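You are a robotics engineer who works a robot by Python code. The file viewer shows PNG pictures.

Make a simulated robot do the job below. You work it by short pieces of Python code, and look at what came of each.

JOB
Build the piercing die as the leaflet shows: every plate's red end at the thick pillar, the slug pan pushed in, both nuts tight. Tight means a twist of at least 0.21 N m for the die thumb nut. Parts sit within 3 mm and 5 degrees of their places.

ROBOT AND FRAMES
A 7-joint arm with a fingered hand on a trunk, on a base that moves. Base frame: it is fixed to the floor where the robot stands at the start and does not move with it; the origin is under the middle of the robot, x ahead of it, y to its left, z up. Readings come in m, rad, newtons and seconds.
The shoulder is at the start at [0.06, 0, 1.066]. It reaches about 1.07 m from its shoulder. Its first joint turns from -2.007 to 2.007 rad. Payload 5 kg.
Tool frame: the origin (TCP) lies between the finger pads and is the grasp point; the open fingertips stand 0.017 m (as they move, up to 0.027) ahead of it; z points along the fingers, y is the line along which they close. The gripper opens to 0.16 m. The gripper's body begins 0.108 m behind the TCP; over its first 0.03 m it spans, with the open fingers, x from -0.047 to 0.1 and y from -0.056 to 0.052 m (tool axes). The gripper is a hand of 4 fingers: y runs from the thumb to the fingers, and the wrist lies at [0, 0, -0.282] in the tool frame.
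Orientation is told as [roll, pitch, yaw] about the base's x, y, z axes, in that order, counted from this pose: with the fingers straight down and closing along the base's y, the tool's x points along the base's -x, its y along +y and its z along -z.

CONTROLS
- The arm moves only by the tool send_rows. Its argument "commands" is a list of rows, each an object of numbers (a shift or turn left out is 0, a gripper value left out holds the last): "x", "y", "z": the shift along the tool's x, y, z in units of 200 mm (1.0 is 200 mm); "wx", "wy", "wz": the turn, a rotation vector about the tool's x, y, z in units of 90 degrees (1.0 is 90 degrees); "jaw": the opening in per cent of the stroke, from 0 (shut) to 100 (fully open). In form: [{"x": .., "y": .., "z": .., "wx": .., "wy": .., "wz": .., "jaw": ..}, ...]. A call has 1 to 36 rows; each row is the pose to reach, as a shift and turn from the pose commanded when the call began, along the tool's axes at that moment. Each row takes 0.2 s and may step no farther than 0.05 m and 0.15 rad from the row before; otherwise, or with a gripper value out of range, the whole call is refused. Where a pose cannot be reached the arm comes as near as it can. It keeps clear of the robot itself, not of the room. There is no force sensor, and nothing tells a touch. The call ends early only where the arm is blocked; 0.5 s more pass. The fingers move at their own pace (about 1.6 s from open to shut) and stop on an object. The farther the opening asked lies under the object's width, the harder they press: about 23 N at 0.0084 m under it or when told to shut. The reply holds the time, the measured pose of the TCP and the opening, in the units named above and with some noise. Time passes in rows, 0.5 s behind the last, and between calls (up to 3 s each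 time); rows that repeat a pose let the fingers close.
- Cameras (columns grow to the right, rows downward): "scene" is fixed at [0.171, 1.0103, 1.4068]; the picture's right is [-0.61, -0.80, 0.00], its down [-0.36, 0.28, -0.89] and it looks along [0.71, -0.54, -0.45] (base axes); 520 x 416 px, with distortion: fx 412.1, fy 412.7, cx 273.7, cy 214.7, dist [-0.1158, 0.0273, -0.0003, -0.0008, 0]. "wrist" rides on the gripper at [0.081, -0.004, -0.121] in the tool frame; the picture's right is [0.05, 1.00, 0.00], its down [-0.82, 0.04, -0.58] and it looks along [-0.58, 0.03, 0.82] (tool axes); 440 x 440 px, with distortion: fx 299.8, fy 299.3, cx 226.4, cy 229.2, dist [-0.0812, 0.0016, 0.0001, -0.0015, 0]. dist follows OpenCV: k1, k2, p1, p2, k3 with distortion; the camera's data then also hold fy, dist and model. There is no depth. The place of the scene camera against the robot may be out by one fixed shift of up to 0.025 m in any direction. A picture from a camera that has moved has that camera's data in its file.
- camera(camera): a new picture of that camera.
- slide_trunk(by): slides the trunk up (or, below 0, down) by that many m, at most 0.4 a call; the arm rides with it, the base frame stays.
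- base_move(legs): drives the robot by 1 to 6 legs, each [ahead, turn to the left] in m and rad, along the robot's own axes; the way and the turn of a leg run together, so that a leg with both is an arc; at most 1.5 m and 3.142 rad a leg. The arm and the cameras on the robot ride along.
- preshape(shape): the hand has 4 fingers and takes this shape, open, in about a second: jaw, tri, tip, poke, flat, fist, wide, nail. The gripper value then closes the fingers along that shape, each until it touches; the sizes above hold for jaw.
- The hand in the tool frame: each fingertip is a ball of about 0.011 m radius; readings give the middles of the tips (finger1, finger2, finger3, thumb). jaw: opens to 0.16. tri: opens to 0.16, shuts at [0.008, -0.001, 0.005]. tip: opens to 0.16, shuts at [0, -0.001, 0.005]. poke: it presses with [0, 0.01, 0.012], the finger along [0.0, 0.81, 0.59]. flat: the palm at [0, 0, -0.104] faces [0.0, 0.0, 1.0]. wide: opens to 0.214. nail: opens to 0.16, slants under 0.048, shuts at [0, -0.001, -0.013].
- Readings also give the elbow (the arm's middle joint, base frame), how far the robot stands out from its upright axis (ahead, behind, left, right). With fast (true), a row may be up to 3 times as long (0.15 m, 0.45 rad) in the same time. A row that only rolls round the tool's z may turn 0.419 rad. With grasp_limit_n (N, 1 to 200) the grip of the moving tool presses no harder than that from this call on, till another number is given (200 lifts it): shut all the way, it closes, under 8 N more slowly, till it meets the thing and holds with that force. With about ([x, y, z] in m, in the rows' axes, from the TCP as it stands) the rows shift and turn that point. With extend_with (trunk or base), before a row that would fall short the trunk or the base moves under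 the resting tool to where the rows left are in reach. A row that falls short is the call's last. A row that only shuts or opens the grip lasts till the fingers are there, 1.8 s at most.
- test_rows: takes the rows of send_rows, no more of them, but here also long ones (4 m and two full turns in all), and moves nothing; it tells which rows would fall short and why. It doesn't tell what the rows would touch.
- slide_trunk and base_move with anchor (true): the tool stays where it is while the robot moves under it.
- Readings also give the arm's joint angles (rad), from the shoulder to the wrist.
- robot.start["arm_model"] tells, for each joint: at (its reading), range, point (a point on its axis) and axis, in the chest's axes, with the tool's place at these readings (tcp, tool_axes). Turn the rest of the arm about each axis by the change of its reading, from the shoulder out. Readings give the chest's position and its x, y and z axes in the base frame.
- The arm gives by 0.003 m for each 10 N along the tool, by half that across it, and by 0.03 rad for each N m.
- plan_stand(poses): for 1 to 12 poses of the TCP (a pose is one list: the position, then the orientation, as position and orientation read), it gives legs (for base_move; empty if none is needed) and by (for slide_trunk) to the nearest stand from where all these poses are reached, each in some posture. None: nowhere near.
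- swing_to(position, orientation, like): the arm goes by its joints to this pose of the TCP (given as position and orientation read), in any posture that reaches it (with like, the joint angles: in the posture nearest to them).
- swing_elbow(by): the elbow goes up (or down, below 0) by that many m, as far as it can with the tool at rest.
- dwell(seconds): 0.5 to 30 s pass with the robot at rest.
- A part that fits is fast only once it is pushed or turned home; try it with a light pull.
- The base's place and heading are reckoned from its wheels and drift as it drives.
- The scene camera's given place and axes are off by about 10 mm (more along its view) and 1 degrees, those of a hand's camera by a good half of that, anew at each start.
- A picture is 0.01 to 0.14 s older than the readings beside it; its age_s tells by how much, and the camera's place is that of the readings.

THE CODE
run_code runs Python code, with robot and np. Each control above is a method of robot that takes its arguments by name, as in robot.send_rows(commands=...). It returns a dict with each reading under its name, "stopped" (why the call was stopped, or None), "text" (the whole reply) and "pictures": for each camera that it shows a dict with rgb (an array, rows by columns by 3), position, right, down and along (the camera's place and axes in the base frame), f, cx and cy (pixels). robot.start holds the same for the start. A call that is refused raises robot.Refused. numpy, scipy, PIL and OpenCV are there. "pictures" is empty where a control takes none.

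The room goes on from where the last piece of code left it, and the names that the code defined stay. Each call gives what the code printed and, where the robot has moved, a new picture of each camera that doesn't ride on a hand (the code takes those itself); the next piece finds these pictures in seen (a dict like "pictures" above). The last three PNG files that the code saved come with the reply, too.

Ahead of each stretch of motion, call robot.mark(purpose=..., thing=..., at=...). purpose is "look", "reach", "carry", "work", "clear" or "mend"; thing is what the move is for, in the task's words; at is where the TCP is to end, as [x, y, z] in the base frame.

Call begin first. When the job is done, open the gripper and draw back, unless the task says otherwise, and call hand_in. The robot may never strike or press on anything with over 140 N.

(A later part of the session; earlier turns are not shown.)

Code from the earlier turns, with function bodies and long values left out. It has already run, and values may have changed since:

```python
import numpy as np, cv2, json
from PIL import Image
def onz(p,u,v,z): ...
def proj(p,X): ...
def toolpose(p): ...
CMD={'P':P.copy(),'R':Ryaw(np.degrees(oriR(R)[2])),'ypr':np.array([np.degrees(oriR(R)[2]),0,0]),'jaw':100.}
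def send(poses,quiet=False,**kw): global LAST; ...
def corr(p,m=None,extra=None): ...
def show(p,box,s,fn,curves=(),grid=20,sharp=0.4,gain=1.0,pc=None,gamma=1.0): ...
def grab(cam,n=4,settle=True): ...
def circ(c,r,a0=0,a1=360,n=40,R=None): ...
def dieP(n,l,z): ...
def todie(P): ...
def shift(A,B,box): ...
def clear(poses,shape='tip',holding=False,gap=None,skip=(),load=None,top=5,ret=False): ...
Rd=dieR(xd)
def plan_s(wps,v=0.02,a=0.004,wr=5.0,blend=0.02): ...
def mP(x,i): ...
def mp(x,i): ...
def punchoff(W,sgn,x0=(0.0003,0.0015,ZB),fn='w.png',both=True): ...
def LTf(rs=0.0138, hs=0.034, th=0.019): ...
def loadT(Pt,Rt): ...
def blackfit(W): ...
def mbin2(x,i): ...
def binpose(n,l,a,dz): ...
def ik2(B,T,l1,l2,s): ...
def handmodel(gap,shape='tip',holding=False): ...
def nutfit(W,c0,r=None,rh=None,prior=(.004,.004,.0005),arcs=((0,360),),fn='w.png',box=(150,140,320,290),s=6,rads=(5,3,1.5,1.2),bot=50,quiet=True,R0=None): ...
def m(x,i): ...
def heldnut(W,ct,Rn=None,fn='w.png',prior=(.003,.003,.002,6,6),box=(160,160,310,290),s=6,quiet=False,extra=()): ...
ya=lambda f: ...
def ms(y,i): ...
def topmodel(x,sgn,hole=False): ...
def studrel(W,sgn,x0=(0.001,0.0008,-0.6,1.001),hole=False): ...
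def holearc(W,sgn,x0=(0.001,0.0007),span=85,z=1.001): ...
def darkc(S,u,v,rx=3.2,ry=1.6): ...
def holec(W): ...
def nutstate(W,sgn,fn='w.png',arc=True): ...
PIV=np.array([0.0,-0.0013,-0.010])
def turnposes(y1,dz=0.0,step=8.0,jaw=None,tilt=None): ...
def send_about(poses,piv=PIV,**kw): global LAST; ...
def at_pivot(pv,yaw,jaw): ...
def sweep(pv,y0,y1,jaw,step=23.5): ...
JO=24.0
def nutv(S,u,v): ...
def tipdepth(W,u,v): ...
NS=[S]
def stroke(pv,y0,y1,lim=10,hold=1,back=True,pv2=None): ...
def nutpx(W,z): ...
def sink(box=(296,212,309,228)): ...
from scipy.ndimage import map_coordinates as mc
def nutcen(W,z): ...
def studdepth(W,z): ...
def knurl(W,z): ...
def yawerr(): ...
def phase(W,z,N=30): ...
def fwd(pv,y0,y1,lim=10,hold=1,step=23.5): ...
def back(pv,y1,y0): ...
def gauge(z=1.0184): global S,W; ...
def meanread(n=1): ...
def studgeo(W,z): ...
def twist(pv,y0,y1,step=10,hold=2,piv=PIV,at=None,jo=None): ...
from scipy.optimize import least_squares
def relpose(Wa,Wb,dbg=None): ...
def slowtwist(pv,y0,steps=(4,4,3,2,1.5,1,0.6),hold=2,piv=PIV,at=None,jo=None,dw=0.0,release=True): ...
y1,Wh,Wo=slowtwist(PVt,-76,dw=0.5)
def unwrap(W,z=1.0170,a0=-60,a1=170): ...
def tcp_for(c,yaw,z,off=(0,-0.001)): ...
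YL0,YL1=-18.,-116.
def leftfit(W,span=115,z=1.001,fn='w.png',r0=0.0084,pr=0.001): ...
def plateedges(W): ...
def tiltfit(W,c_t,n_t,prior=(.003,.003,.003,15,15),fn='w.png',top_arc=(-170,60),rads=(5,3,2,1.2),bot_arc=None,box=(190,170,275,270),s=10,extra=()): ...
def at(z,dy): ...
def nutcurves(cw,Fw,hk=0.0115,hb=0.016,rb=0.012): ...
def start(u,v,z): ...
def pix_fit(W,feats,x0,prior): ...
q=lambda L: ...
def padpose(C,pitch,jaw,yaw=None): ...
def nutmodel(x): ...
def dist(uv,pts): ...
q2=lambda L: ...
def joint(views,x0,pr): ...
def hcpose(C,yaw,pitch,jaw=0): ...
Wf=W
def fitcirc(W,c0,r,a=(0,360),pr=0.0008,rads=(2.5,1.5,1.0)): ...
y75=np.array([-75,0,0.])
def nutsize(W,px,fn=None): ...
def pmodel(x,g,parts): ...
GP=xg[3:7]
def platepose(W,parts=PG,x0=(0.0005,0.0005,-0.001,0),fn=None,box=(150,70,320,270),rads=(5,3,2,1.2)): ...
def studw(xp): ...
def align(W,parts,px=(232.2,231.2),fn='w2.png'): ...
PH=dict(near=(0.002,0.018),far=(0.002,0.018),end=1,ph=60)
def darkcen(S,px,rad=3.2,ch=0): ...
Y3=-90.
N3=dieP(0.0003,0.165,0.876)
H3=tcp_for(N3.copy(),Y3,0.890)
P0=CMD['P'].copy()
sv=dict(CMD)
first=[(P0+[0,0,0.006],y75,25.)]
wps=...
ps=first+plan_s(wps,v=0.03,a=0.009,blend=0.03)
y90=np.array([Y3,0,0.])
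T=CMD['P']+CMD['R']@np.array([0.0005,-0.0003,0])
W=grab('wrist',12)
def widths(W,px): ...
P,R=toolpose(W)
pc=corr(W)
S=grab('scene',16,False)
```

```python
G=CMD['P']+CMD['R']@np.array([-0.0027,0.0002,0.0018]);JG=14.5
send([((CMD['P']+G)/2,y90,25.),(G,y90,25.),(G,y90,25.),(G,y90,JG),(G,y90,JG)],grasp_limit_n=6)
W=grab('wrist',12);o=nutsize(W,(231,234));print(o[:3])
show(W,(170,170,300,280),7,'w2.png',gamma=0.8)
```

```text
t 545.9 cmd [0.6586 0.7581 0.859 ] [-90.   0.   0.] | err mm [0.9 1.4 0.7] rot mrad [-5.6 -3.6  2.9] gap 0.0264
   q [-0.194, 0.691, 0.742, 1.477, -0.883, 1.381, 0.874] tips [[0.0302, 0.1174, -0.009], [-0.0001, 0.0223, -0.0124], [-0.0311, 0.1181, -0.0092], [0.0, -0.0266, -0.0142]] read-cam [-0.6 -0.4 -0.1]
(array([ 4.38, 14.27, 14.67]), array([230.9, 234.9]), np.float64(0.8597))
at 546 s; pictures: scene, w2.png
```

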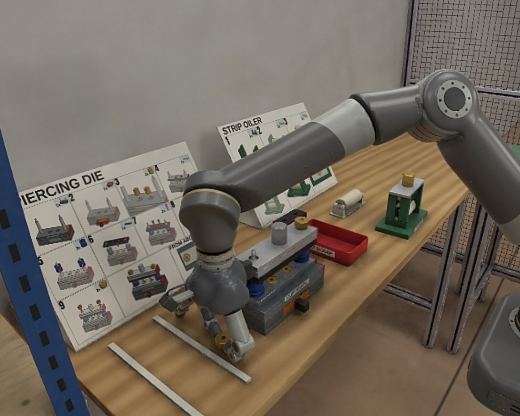

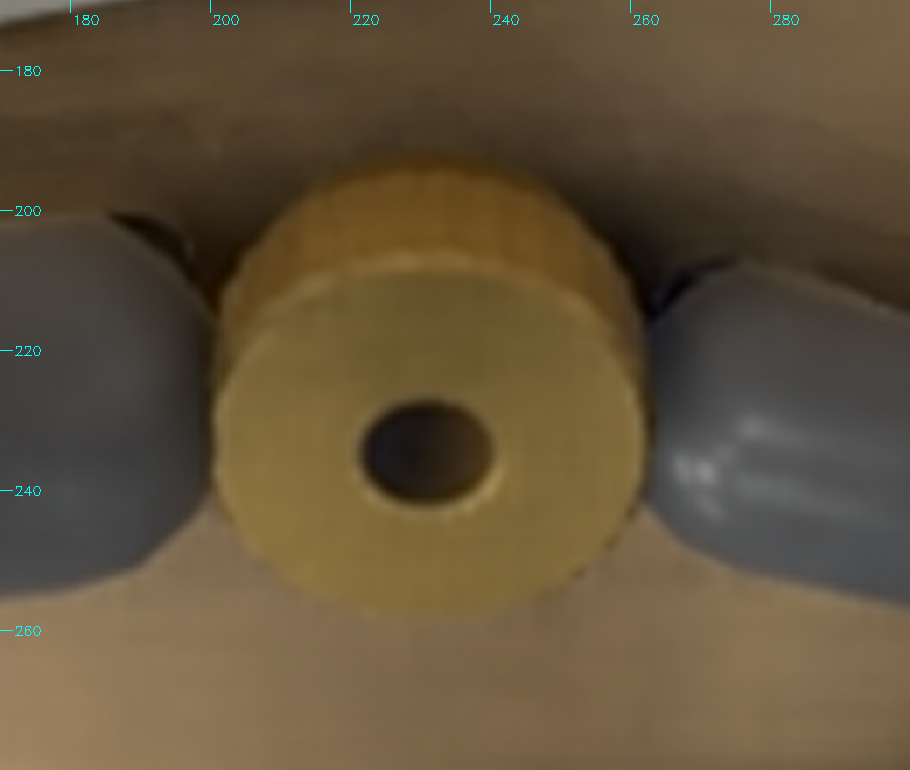

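```python
Wj=W
send([(G+[0,0,dz],y90,JG) for dz in(0.003,0.009,0.016,0.022,0.025)])
W=grab('wrist',12);o=nutsize(W,(231,234));print(o[:3],shift(Wj,W,(212,215,250,250)))
a=show(Wj,(170,180,300,270),7,None,gamma=0.8);b=show(W,(170,180,300,270),7,None,gamma=0.8);Image.fromarray(np.vstack([a,b])).save('w2.png')
S=grab('scene',12,False);show(S,(195,300,255,360),15,'s.png',gamma=0.8)
```

```text
t 547.3 cmd [0.6586 0.7581 0.884 ] [-90.   0.   0.] | err mm [-0.5  1.2  0.7] rot mrad [ 1.7  0.9 -0.3] gap 0.0247
   q [-0.188, 0.66, 0.747, 1.452, -0.871, 1.429, 0.833] tips [[0.0307, 0.1023, 0.0009], [-0.0001, 0.0223, -0.0124], [-0.0306, 0.1054, -0.0007], [0.0, -0.0266, -0.0142]] read-cam [ 1.7 -1.6  0.7]
(array([ 4.36, 14.29, 15.49]), array([231.5, 234.1]), np.float64(0.8847)) (array([ 0.72, -0.68]), 0.987)
at 547 s; pictures: scene, w2.png, s.png
```

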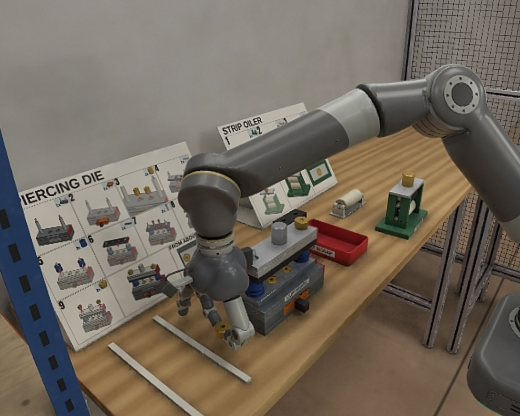

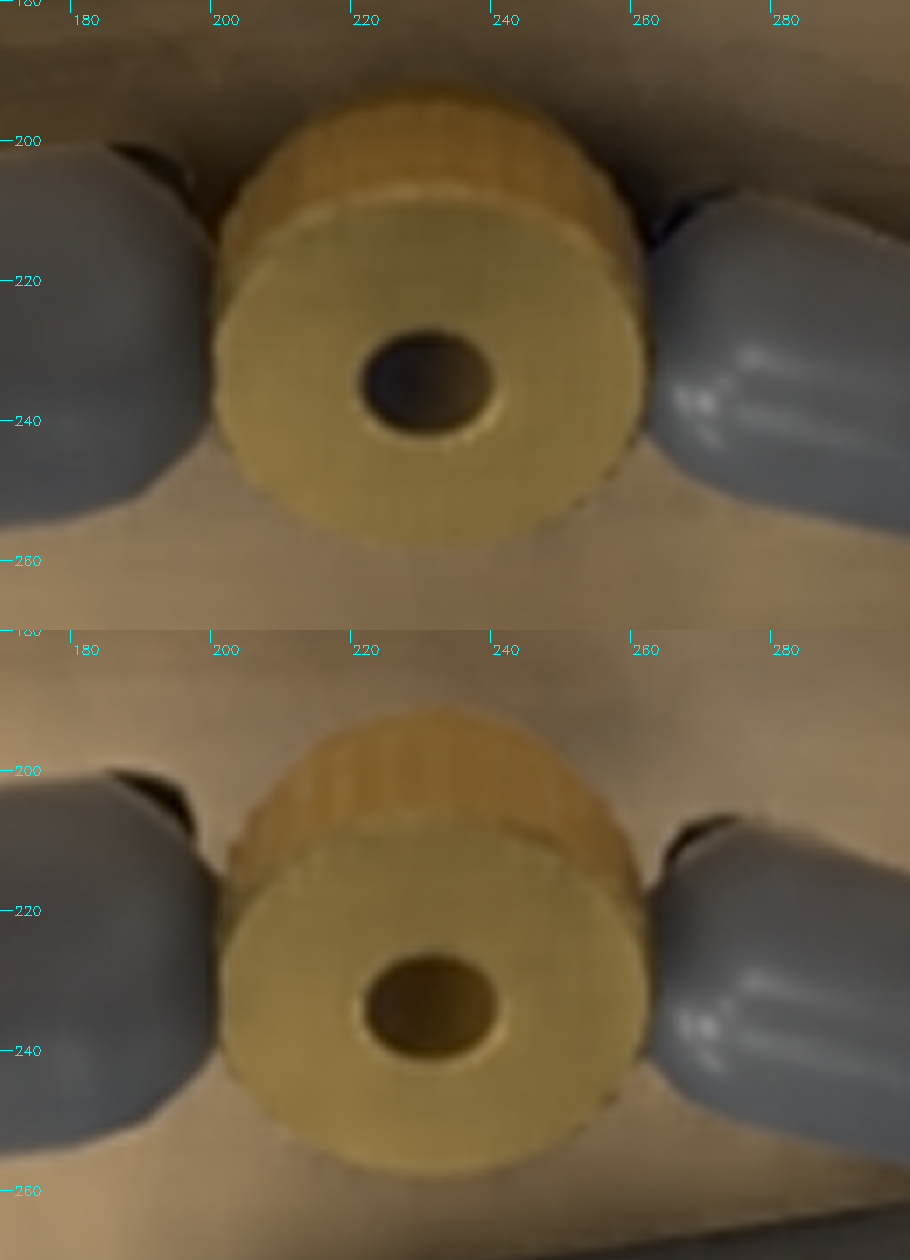

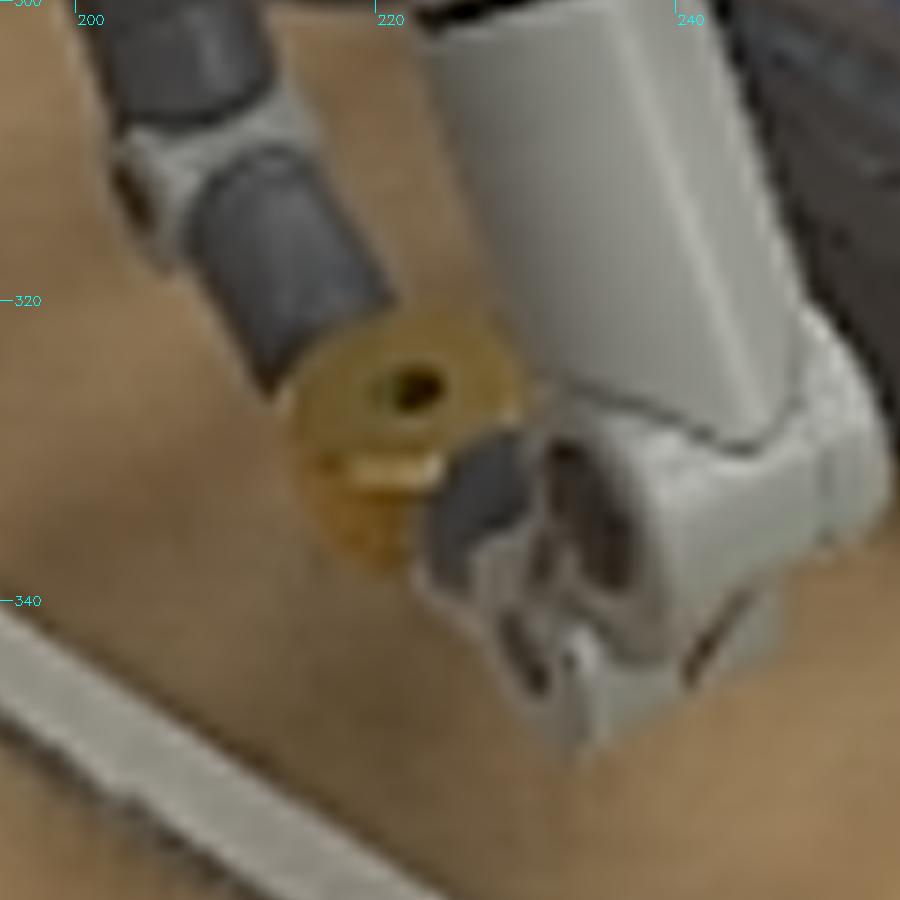

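```python
Wk=W
HS=np.array([0.6821,0.6742,1.0245])
robot.mark(purpose='carry',thing='second thumb nut',at=[float(HS[0]),float(HS[1]),1.005])
wps=[(dieP(0.0,0.163,1.020),[-86],JG),(dieP(0.0,0.090,1.040),[-76],JG),(HS,[-75],JG)]
ps=plan_s(wps,v=0.022,a=0.005,blend=0.025)
load=(np.array([[0,-0.001,-0.009]]),np.array([0.016]))
clear(ps[:-1],'nail',holding=True,gap=0.025,skip=('nut2','punchL','punchR'),load=load,top=4)
send(ps)
def align2(W,S,parts=PH,px=(231.5,234.1),spx=None,ztop=-0.0178,fn='w2.png'):
    """nut top relative to the stud tip (die axes, mm) from the wrist ray and the scene pixel"""
    P,R=toolpose(W);xp=platepose(W,parts);o=nutsize(W,px);pc=corr(W);st=studw(xp)
    top0=onz(pc,*o[1],P[2]-ztop);rel0=(top0-st)@Rd
    Xs=dieP(0.0004,0.0748,1.018);pcs=corr(S);off=np.array([0.08,1.0])
    guess=proj(pcs,(Xs+Rd@rel0)[None])[0]+off;m=darkcen(S,guess if spx is None else spx)
    def f(r):
        return np.r_[(proj(pc,(st+Rd@r)[None])[0]-o[1])/0.3,(proj(pcs,(Xs+Rd@r)[None])[0]+off-m)/0.15,((st+Rd@r)[2]-P[2]+ztop)/0.0015]
    s=least_squares(f,rel0,x_scale=1e-3);top=st+Rd@s.x
    print('plate',np.round(xp*[1000,1000,1000,1],2),'nut px',o[1],'size',o[0][:2],'| wrist only',np.round(rel0*1000-[0,0,18],2),'scene px',np.round(m,2),'guess',np.round(guess,2))
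    print('   nut BOTTOM - stud tip (n,l,z) mm',np.round(s.x*1000-[0,0,18],2),'res',np.round(s.fun,1),'top in tool',np.round(R.T@(top-P)*1000,2))
    if fn: show(W,(170,140,300,270),7,fn,pmodel(xp,GP,parts)+[(circ(st-[0,0,0.017],0.004),(255,0,0)),(circ(st,0.003),(255,0,0)),circ(top,0.0044),circ(top,0.01383),circ(top-[0,0,0.012],0.0148,0,180)],gamma=0.85)
    return s.x-[0,0,0.018]
W=grab('wrist',16);S=grab('scene',24,False)
print('in hand',shift(Wk,W,(215,218,248,248)))
rel=align2(W,S);c,Ro,ctn=heldnut(W,np.array([0,-0.0008,-0.0165]),fn=None)
show(S,(232,224,276,268),20,'s2.png',gamma=0.8)
```

```text
clear: [('pilL', 5, 'load', 12), ('bench', 12, 'f1c', 0), ('top', 14, 'palm', 0), ('black', 17, 'f3c', 0)] rows 13
t 550.6 cmd [0.6821 0.6742 1.0245] [-75.   0.   0.] | err mm [ 0.8  1.4 -1.1] rot mrad [ 0.5 -4.3 -3.6] gap 0.0247
   q [0.016, 0.438, 0.813, 1.408, -0.845, 1.716, 0.26] tips [[0.0307, 0.1023, 0.0009], [-0.0001, 0.0223, -0.0124], [-0.0296, 0.1024, 0.0011], [0.0, -0.0266, -0.0142]] read-cam [ 1.5 -2.2  0.8]
in hand (array([0.29, 0.18]), 0.92)
plate [ 1.14  1.73  0.4  -1.34] nut px [231.7 233.9] size [ 4.46 14.34] | wrist only [0.59 0.91 4.77] scene px [251.93 238.27] guess [251.58 238.18]
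   nut BOTTOM - stud tip (n,l,z) mm [0.59 0.39 4.17] res [-0.3  0.5 -0.9  0.6 -0.4] top in tool [  0.3   -0.91 -17.21]
nut top [0.0017 0.0747 1.0379] in tool [-0.002  -0.0007 -0.0145] axis in tool deg [-0.1  0.7] axis die deg [ 0.5 -0.1]
at 551 s; pictures: scene, w2.png, s2.png
```

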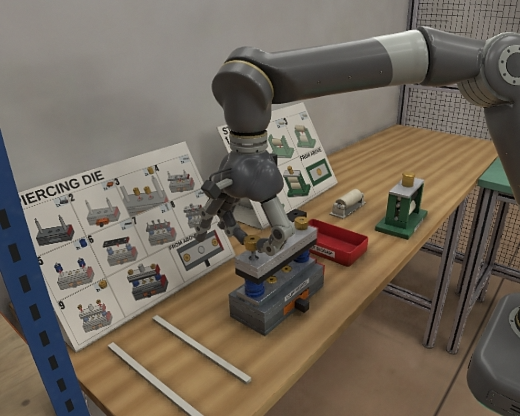

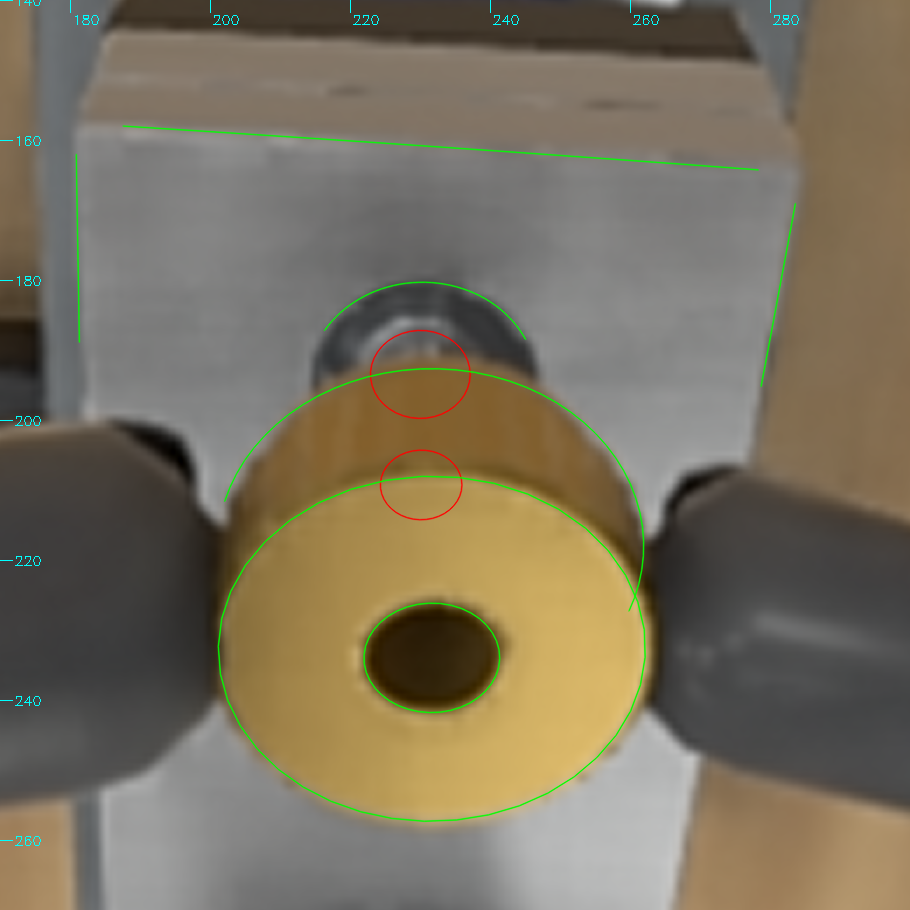

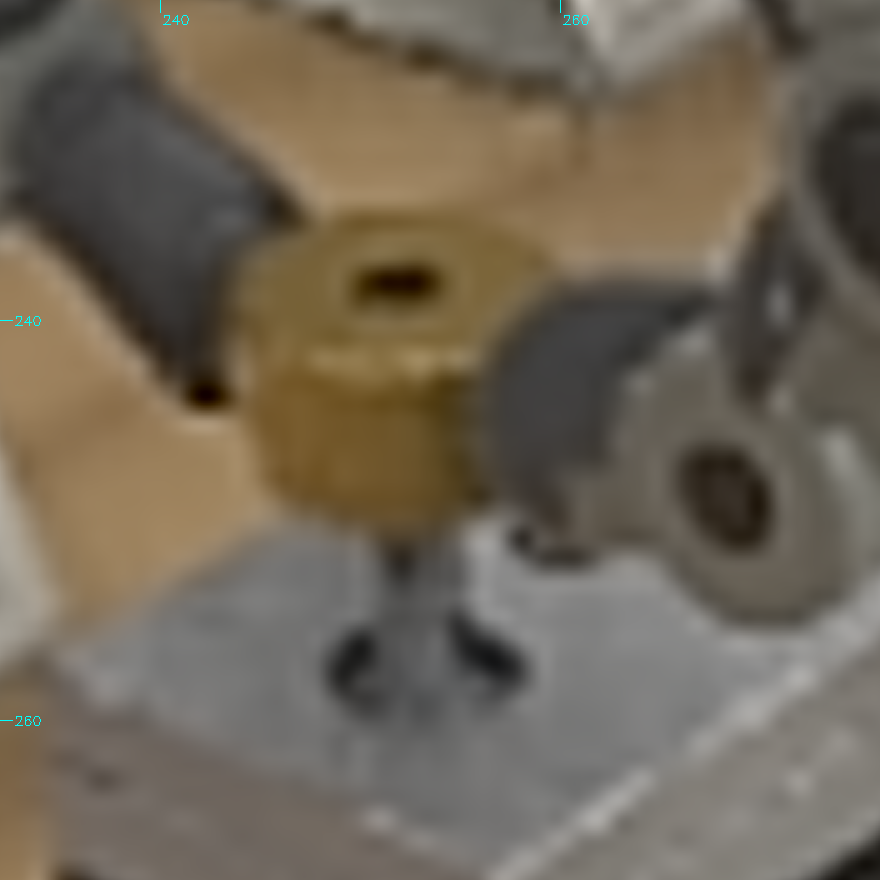

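```python
Wl=W
T=CMD['P']+Rd@np.array([-0.0006,-0.0005,0])
send([(T+[0,0,-0.0015],y75,JG),(T+[0,0,-0.0035],y75,JG),(T+[0,0,-0.0052],y75,JG)])
W=grab('wrist',16);S=grab('scene',24,False)
print('in hand',shift(Wl,W,(215,218,248,248)))
rel=align2(W,S,dict(near=(0.003,0.018),far=(0.003,0.018),end=1,ph=50),ztop=-0.0172);c,Ro,ctn=heldnut(W,np.array([0,-0.0008,-0.0165]),fn=None)
show(S,(232,224,276,268),20,'s2.png',gamma=0.8)
```

```text
t 551.4 cmd [0.6817 0.6736 1.0193] [-75.   0.   0.] | err mm [ 0.6  1.9 -0.8] rot mrad [-1.8 -5.2 -1.7] gap 0.0247
   q [0.017, 0.436, 0.813, 1.421, -0.838, 1.702, 0.269] tips [[0.0307, 0.1023, 0.0009], [-0.0001, 0.0223, -0.0124], [-0.0296, 0.1024, 0.0011], [0.0, -0.0266, -0.0142]] read-cam [ 0.2 -0.8  1.8]
in hand (array([0.04, 0.01]), 1.0)
plate [ 1.58  1.31 -0.65 -1.33] nut px [231.7 233.9] size [ 4.47 14.38] | wrist only [-0.49  0.98  0.31] scene px [252.12 240.57] guess [252.1  240.61]
   nut BOTTOM - stud tip (n,l,z) mm [-0.5   1.01  0.37] res [-0.   0.1 -0.1  0.1  0. ] top in tool [  0.42  -0.88 -17.27]
nut top [0.0011 0.0747 1.033 ] in tool [-0.002  -0.0007 -0.0145] axis in tool deg [-0.1  0.8] axis die deg [0.5 0.1]
at 551 s; pictures: scene, w2.png, s2.png
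```

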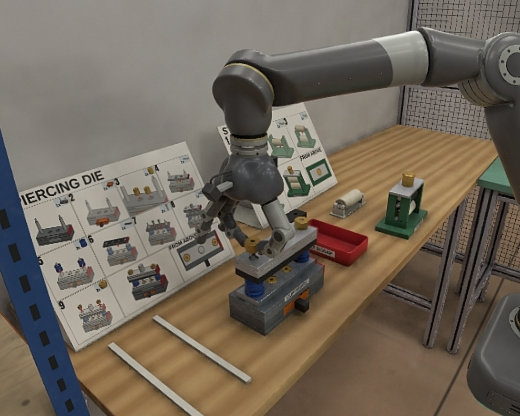

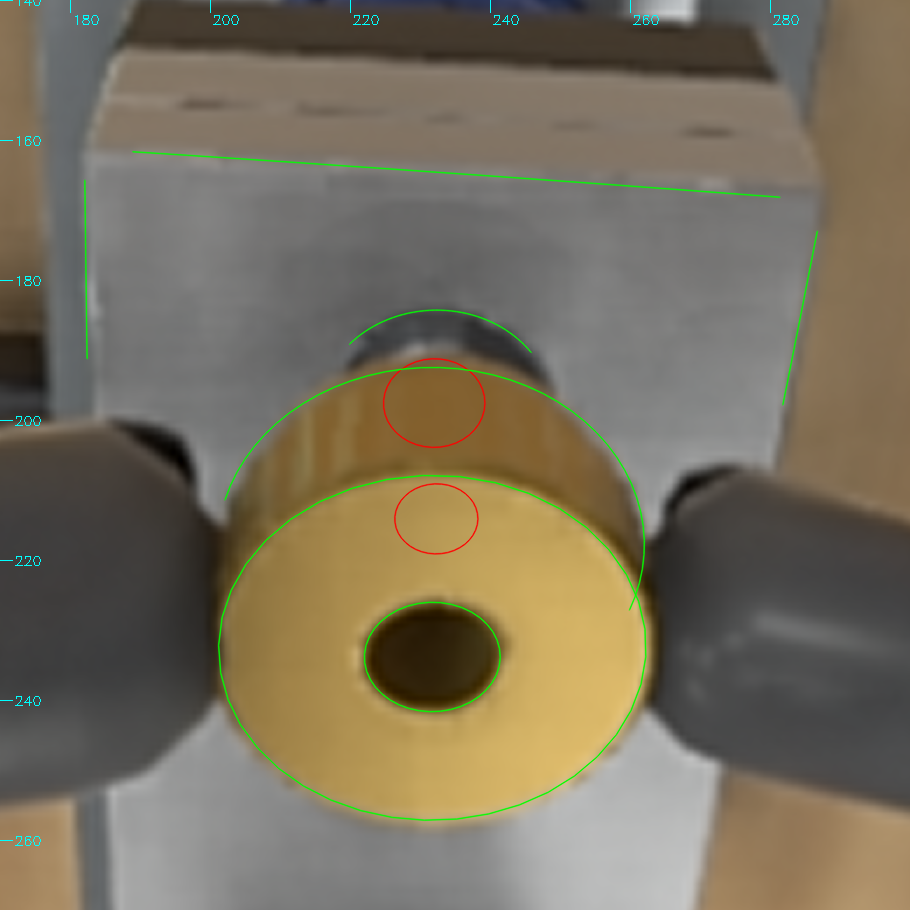

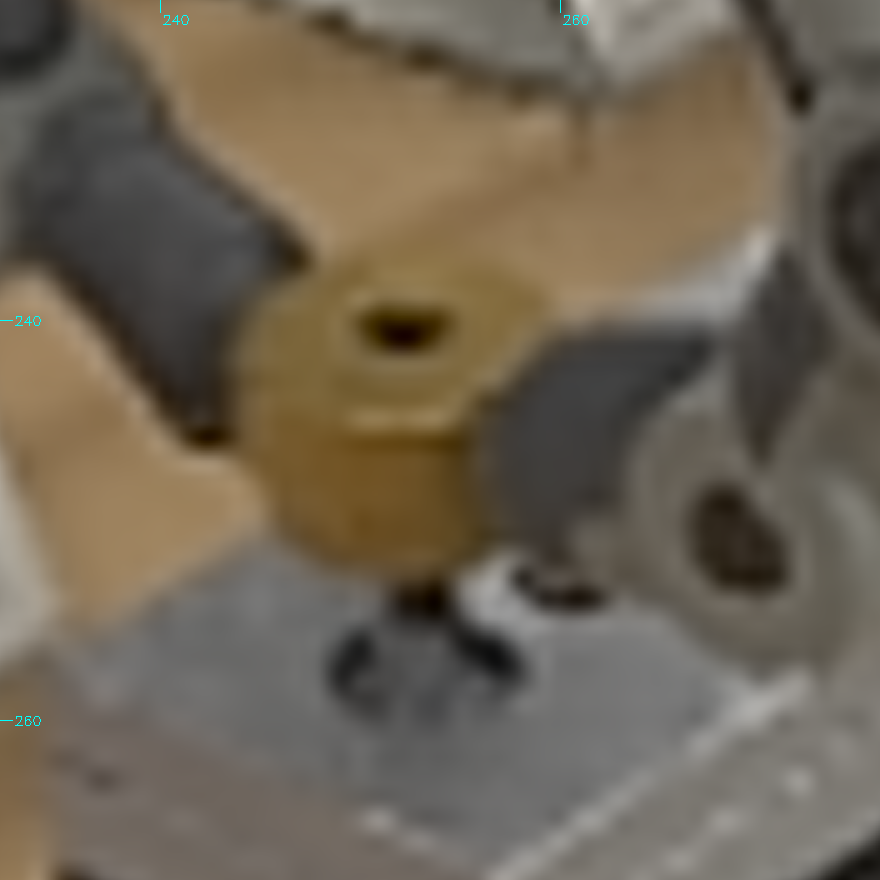

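```python
Wl=W
T=CMD['P']+Rd@np.array([0.0004,-0.0008,0])
send([(T,y75,JG),(T+[0,0,-0.0012],y75,JG),(T+[0,0,-0.0025],y75,JG)])
W=grab('wrist',16);S=grab('scene',24,False)
print('in hand',shift(Wl,W,(215,218,248,248)))
rel=align2(W,S,dict(near=(0.004,0.018),far=(0.004,0.018),end=1,ph=40),ztop=-0.0172);c,Ro,ctn=heldnut(W,np.array([0,-0.0008,-0.0165]),fn=None)
show(S,(232,224,276,268),20,'s2.png',gamma=0.8)
```

```text
t 552.4 cmd [0.6822 0.6729 1.0168] [-75.   0.   0.] | err mm [ 0.5 -0.6 -0.8] rot mrad [-2.8 -2.6 -3.4] gap 0.0247
   q [0.021, 0.436, 0.812, 1.428, -0.834, 1.693, 0.271] tips [[0.0307, 0.1023, 0.0009], [-0.0001, 0.0223, -0.0124], [-0.0296, 0.1024, 0.0011], [0.0, -0.0266, -0.0142]] read-cam [1.8 0.8 0.5]
in hand (array([-0.05,  0.01]), 1.0)
plate [ 0.5   0.45 -0.02 -0.91] nut px [231.7 233.9] size [ 4.48 14.35] | wrist only [ 0.35 -1.35 -2.8 ] scene px [252.71 241.18] guess [252.68 241.5 ]
   nut BOTTOM - stud tip (n,l,z) mm [ 0.3  -1.06 -2.27] res [-0.2  0.6 -0.9  0.8  0.4] top in tool [  0.68  -0.92 -17.73]
nut top [0.0008 0.0713 1.0302] in tool [-0.0022 -0.0007 -0.0142] axis in tool deg [0.1 0.6] axis die deg [0.5 0.3]
at 552 s; pictures: scene, w2.png, s2.png
```

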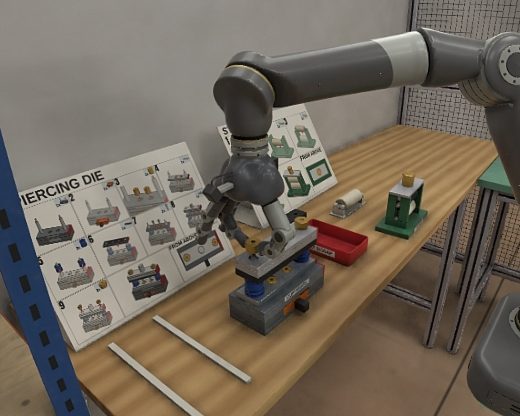

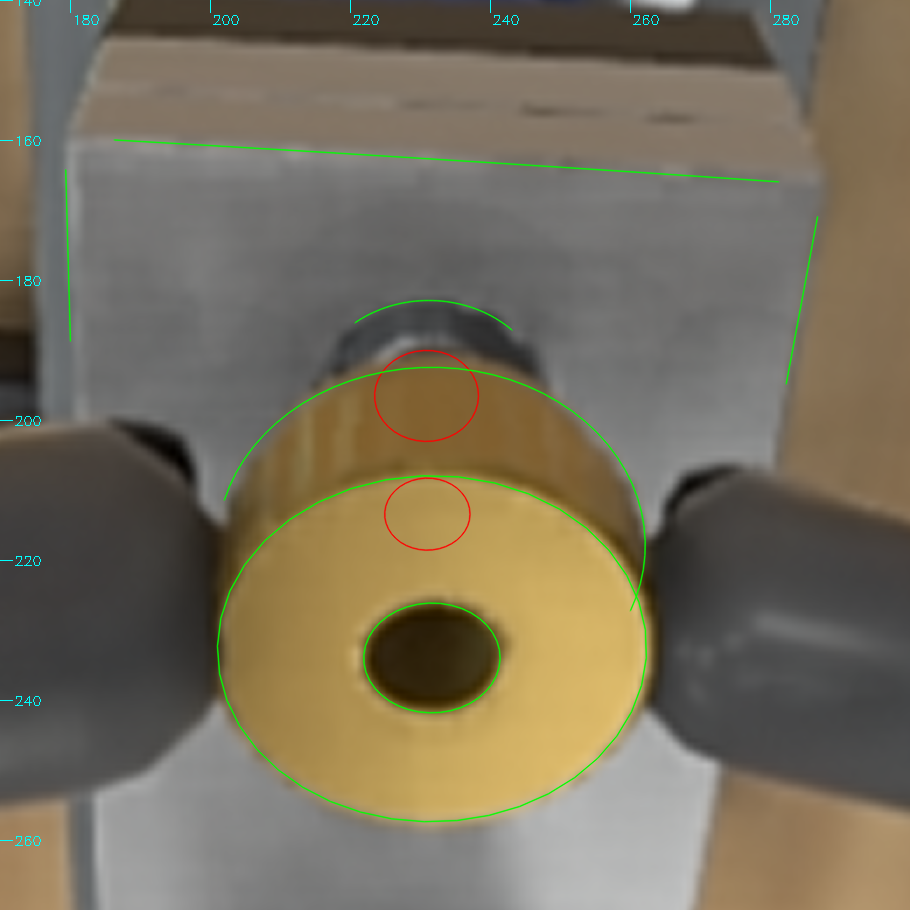

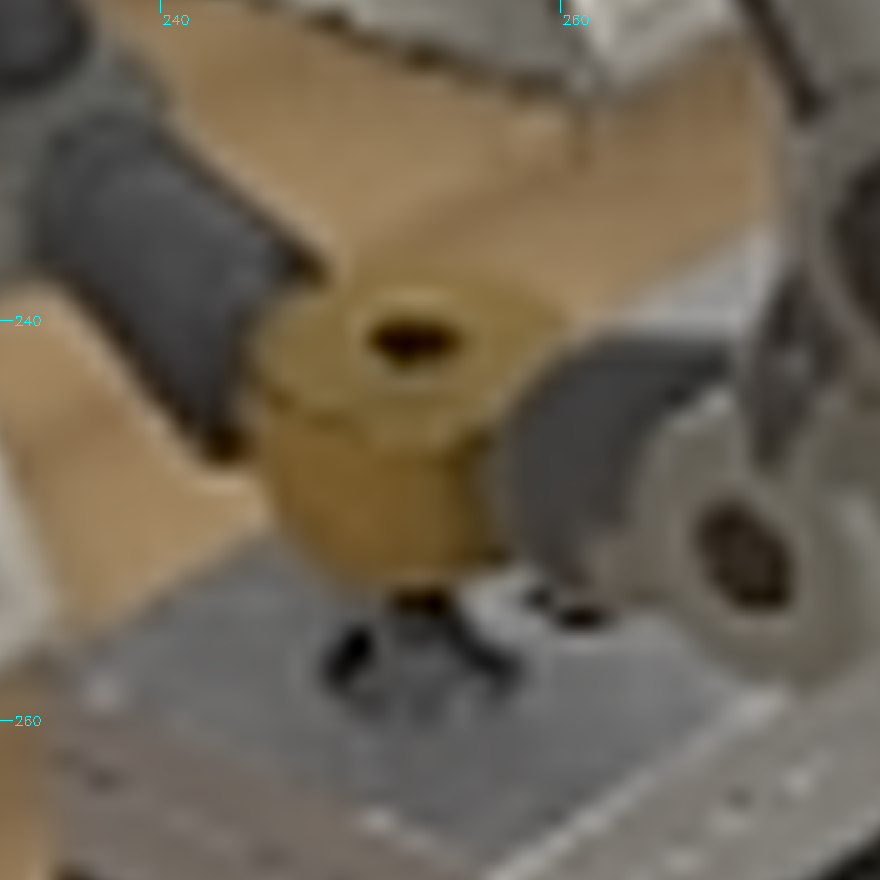

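```python
Wl=W
T=CMD['P']+Rd@np.array([-0.0002,0.0005,0])
send([(T+[0,0,-0.001],y75,JG),(T+[0,0,-0.0023],y75,JG),(T+[0,0,-0.0035],y75,JG)])
W=grab('wrist',16);S=grab('scene',24,False)
print('in hand',shift(Wl,W,(215,218,248,248)))
rel=align2(W,S,dict(near=(0.005,0.018),far=(0.005,0.018),end=1,ph=30),ztop=-0.0174);c,Ro,ctn=heldnut(W,np.array([0,-0.0008,-0.0165]),fn=None)
show(S,(232,224,276,268),20,'s2.png',gamma=0.8)
```

```text
t 553.4 cmd [0.6819 0.6733 1.0133] [-75.   0.   0.] | err mm [1.2 0.6 0.4] rot mrad [-2.3 -3.7 -3.2] gap 0.0243
   q [0.021, 0.436, 0.812, 1.436, -0.829, 1.682, 0.278] tips [[0.0307, 0.1023, 0.0009], [0.0004, 0.0207, -0.0125], [-0.0296, 0.1024, 0.0011], [-0.0002, -0.0244, -0.0149]] read-cam [ 0.5 -1.1  0. ]
in hand (array([ 1.26, -8.13]), 0.994)
plate [ 0.91  4.73  8.35 -0.44] nut px [232.7 230.7] size [ 4.3  16.39] | wrist only [  1.04  -2.17 -13.28] scene px [253.22 246.52] guess [252.87 246.36]
   nut BOTTOM - stud tip (n,l,z) mm [  1.04  -2.77 -14.02] res [-0.2  0.4 -0.8  0.5 -0.5] top in tool [  1.74  -0.53 -16.67]
nut top [0.002  0.077  1.0306] in tool [ 0.002  -0.0002 -0.0169] axis in tool deg [-7.6  3.5] axis die deg [ 3.3 -7.4]
at 553 s; pictures: scene, w2.png, s2.png
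```

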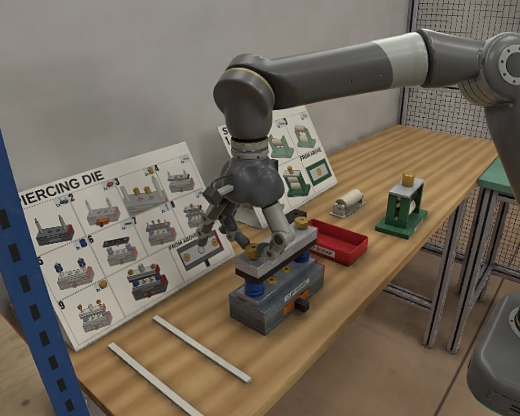

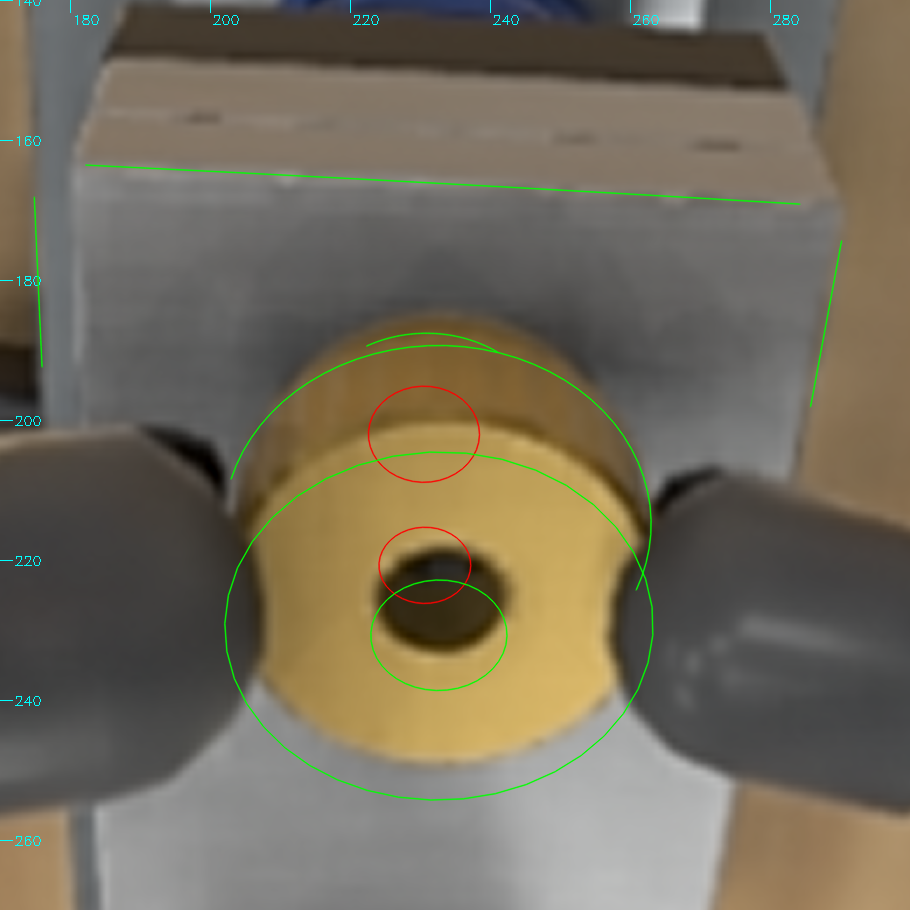

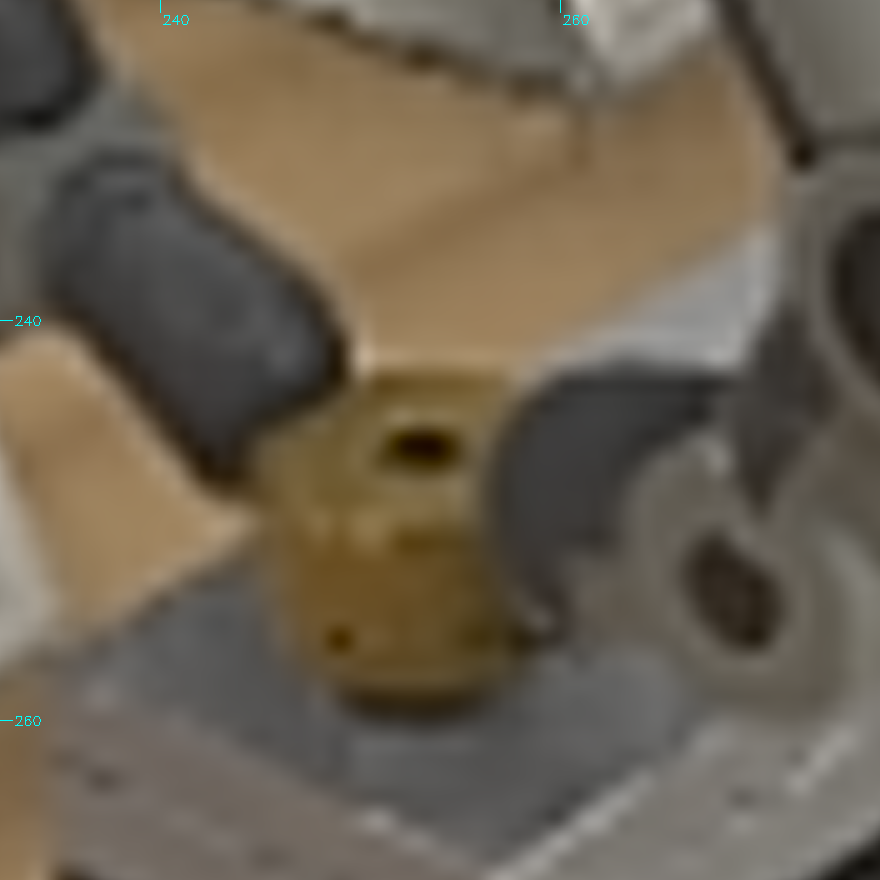

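```python
PVL=np.array([0.6813,0.6727,1.013]);STUD=(0.0005,0.0748);JT=14.0
robot.mark(purpose='work',thing='second thumb nut',at=[0.6817,0.674,1.003])
P0=CMD['P'].copy();pv0=P0+CMD['R']@PIV
ps=[(P0,y75,JO)]+[at_pivot(pv0+(PVL-pv0)*t,-75+(YL0+75)*t,JO) for t in(0.33,0.66,1.0)]
send_about(ps)
def gaugeL(z,fn=True):
    global W,S
    S=grab('scene',20);W=grab('wrist',12,False);NL.append(S);WL.append(W)
    m=darkcen(S,(252.8,246.5+0.15*len(NL)));c=nutcen(W,z);P,R=toolpose(W)
    print('   GAUGE scene hole px',np.round(m,2),'sink px',shift(NL[0],S,(244,242,261,259))[0],'in tool',np.round(R.T@(c-P)*1000,1),'die',[shift(NS[0],S,b)[0].tolist() for b in((228,290,300,335),(296,280,326,315))])
    if fn: show(W,(180,180,290,280),8,'w2.png',gamma=0.85);show(S,(230,226,278,270),18,'s2.png',gamma=0.85)
NL=[];WL=[]
gaugeL(1.0237)
```

```text
Traceback (most recent call last):
  File "code345", line 5, in <module>
    send_about(ps)
    ~~~~~~~~~~^^^^
  File "code272", line 9, in send_about
    r=robot.send_rows(commands=rows,about=[float(v) for v in piv],**kw);LAST=r
Refused: row 2 steps farther than a row can; nothing moved
at 553 s; pictures: scene
```

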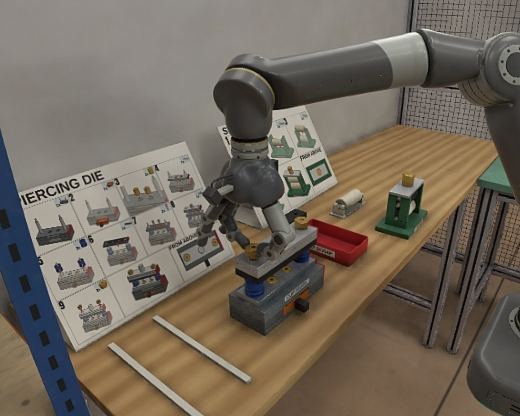

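```python
ps=[(P0,y75,JO)]+[at_pivot(pv0+(PVL-pv0)*t,-75+(YL0+75)*t,JO) for t in np.arange(1,8)/7]
send_about(ps)
def gaugeL(z,fn=True):
    global W,S
    S=grab('scene',20);W=grab('wrist',12,False);NL.append(S);WL.append(W)
    m=darkcen(S,(252.8,246.5+0.15*len(NL)));c=nutcen(W,z);P,R=toolpose(W)
    print('   GAUGE scene hole px',np.round(m,2),'sink px',shift(NL[0],S,(245,242,260,259))[0],'in tool',np.round(R.T@(c-P)*1000,1),'die',[shift(NS[0],S,b)[0].tolist() for b in((228,290,300,335),(296,280,326,315))])
    if fn: show(W,(180,180,290,280),8,'w2.png',gamma=0.85);show(S,(230,226,278,270),18,'s2.png',gamma=0.85)
NL=[];WL=[]
gaugeL(1.0237)
```

```text
t 556.2 cmd [0.6817 0.6739 1.003 ] [-18.   0.   0.] | err mm [-1.3 -1.  -0. ] rot mrad [ 6.  -1.3  3.1] gap 0.0385
   tips [[0.0299, 0.1219, -0.0119], [0.0, 0.0296, -0.013], [-0.0298, 0.1239, -0.0141], [0.0004, -0.0314, -0.0135]] yaw read [0.006, 0.0, -0.308]
   GAUGE scene hole px [252.95 246.51] sink px [0. 0.] in tool [  0.6   0.5 -20.7] die [[-0.0, 0.05], [-0.11, 0.01]]
at 556 s; pictures: scene, w2.png, s2.png
```

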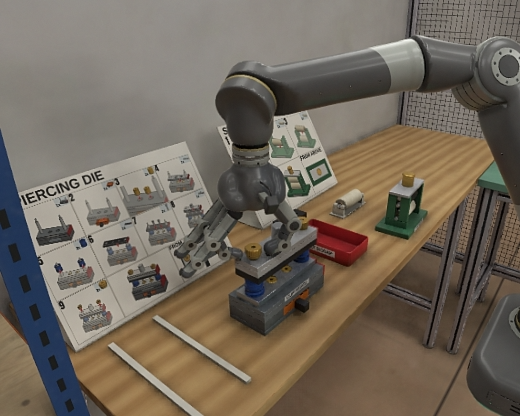

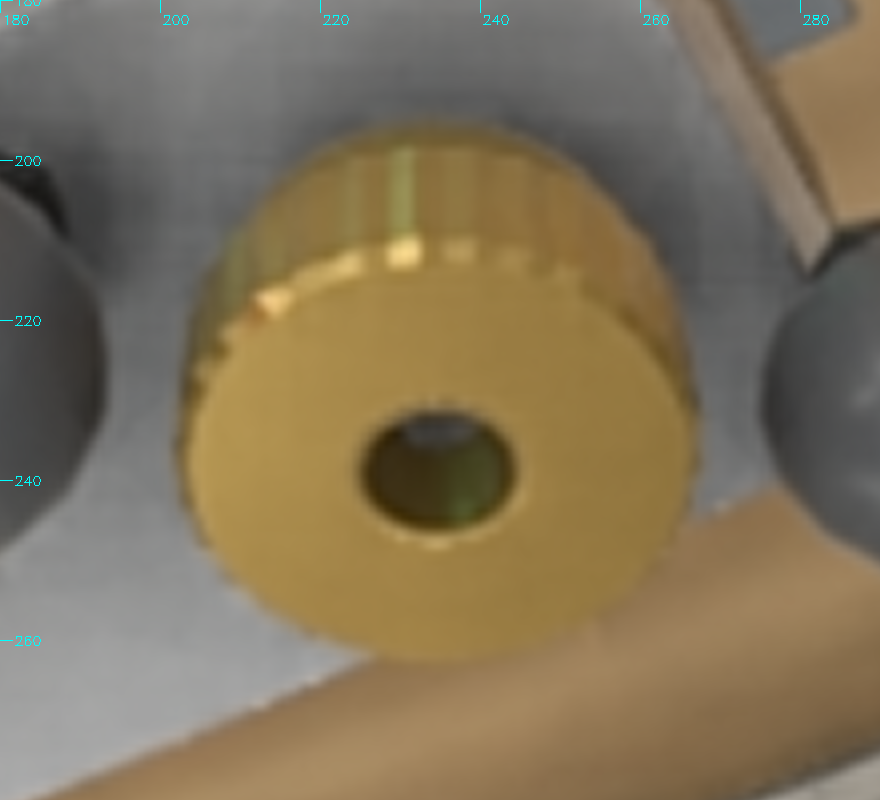

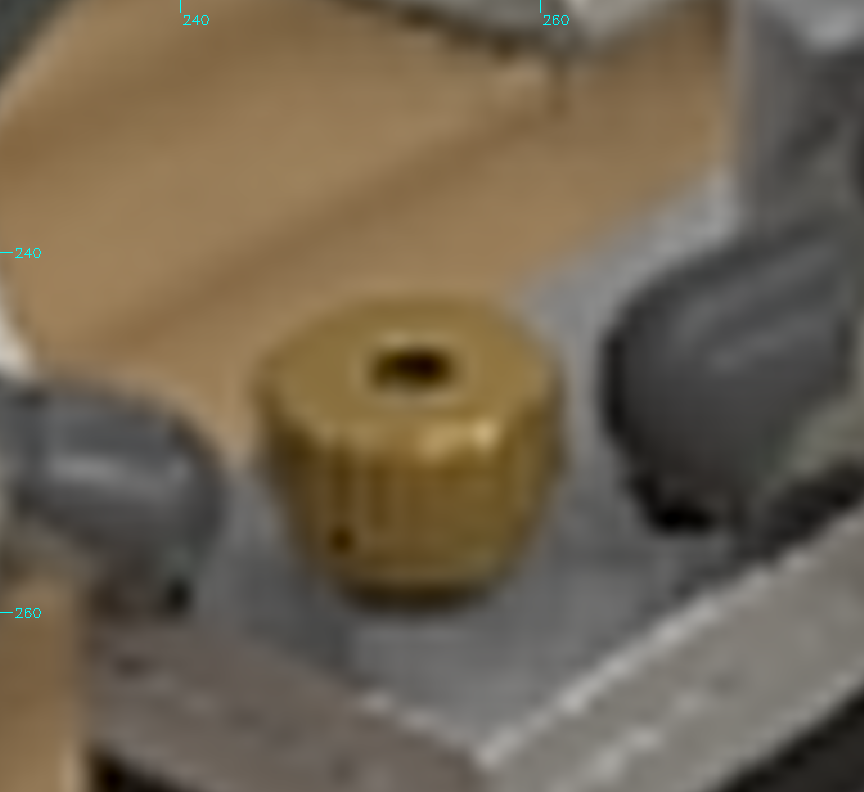

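```python
PVL[:2]+=np.array([0.0002,0.0005])
def strokeL(pv,jaw=JT,lim=8,press=0.0,y0=None,y1=None,step=23.9):
    y0=YL0 if y0 is None else y0;y1=YL1 if y1 is None else y1
    ps=[at_pivot(pv,y0,JO)] if np.linalg.norm(at_pivot(pv,y0,JO)[0]-CMD['P'])>2e-4 else []
    pv2=pv-[0,0,press]
    ps+=[at_pivot(pv,y0,jaw),at_pivot(pv2,y0,jaw)]+sweep(pv2,y0,y1,jaw,step)+[at_pivot(pv2,y1,jaw),at_pivot(pv2,y1,JO)]+sweep(pv2,y1,y0,JO,23.9)
    send_about(ps,grasp_limit_n=lim);return pv2
YL0,YL1=-18.,-113.5
PVL=strokeL(PVL,press=0.001);gaugeL(1.0234,False)
PVL=strokeL(PVL,press=0.0);gaugeL(1.0231)
```

```text
t 560.9 cmd [0.6819 0.6744 1.002 ] [-18.   0.   0.] | err mm [ 0.5 -0.5  0.1] rot mrad [ 3.4 -1.6 -2.3] gap 0.0383
   tips [[0.0299, 0.1219, -0.0119], [0.0, 0.0296, -0.013], [-0.0309, 0.1253, -0.0152], [0.0004, -0.0314, -0.0135]] yaw read [0.002, 0.002, -0.316]
   GAUGE scene hole px [252.94 246.71] sink px [0.11 0.22] in tool [  1.4  -0.3 -21.3] die [[-0.02, 0.04], [-0.15, 0.03]]
t 565.4 cmd [0.6819 0.6744 1.002 ] [-18.   0.   0.] | err mm [0.7 0.9 0.1] rot mrad [ 4.9 -2.6  3.3] gap 0.0387
   tips [[0.0298, 0.1248, -0.0151], [0.0, 0.0296, -0.013], [-0.0309, 0.1253, -0.0152], [0.0004, -0.0314, -0.0135]] yaw read [0.005, 0.001, -0.31]
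   GAUGE scene hole px [252.95 246.85] sink px [0.07 0.3 ] in tool [  0.6  -0.4 -21. ] die [[0.02, 0.06], [-0.08, 0.02]]
at 565 s; pictures: scene, w2.png, s2.png
```

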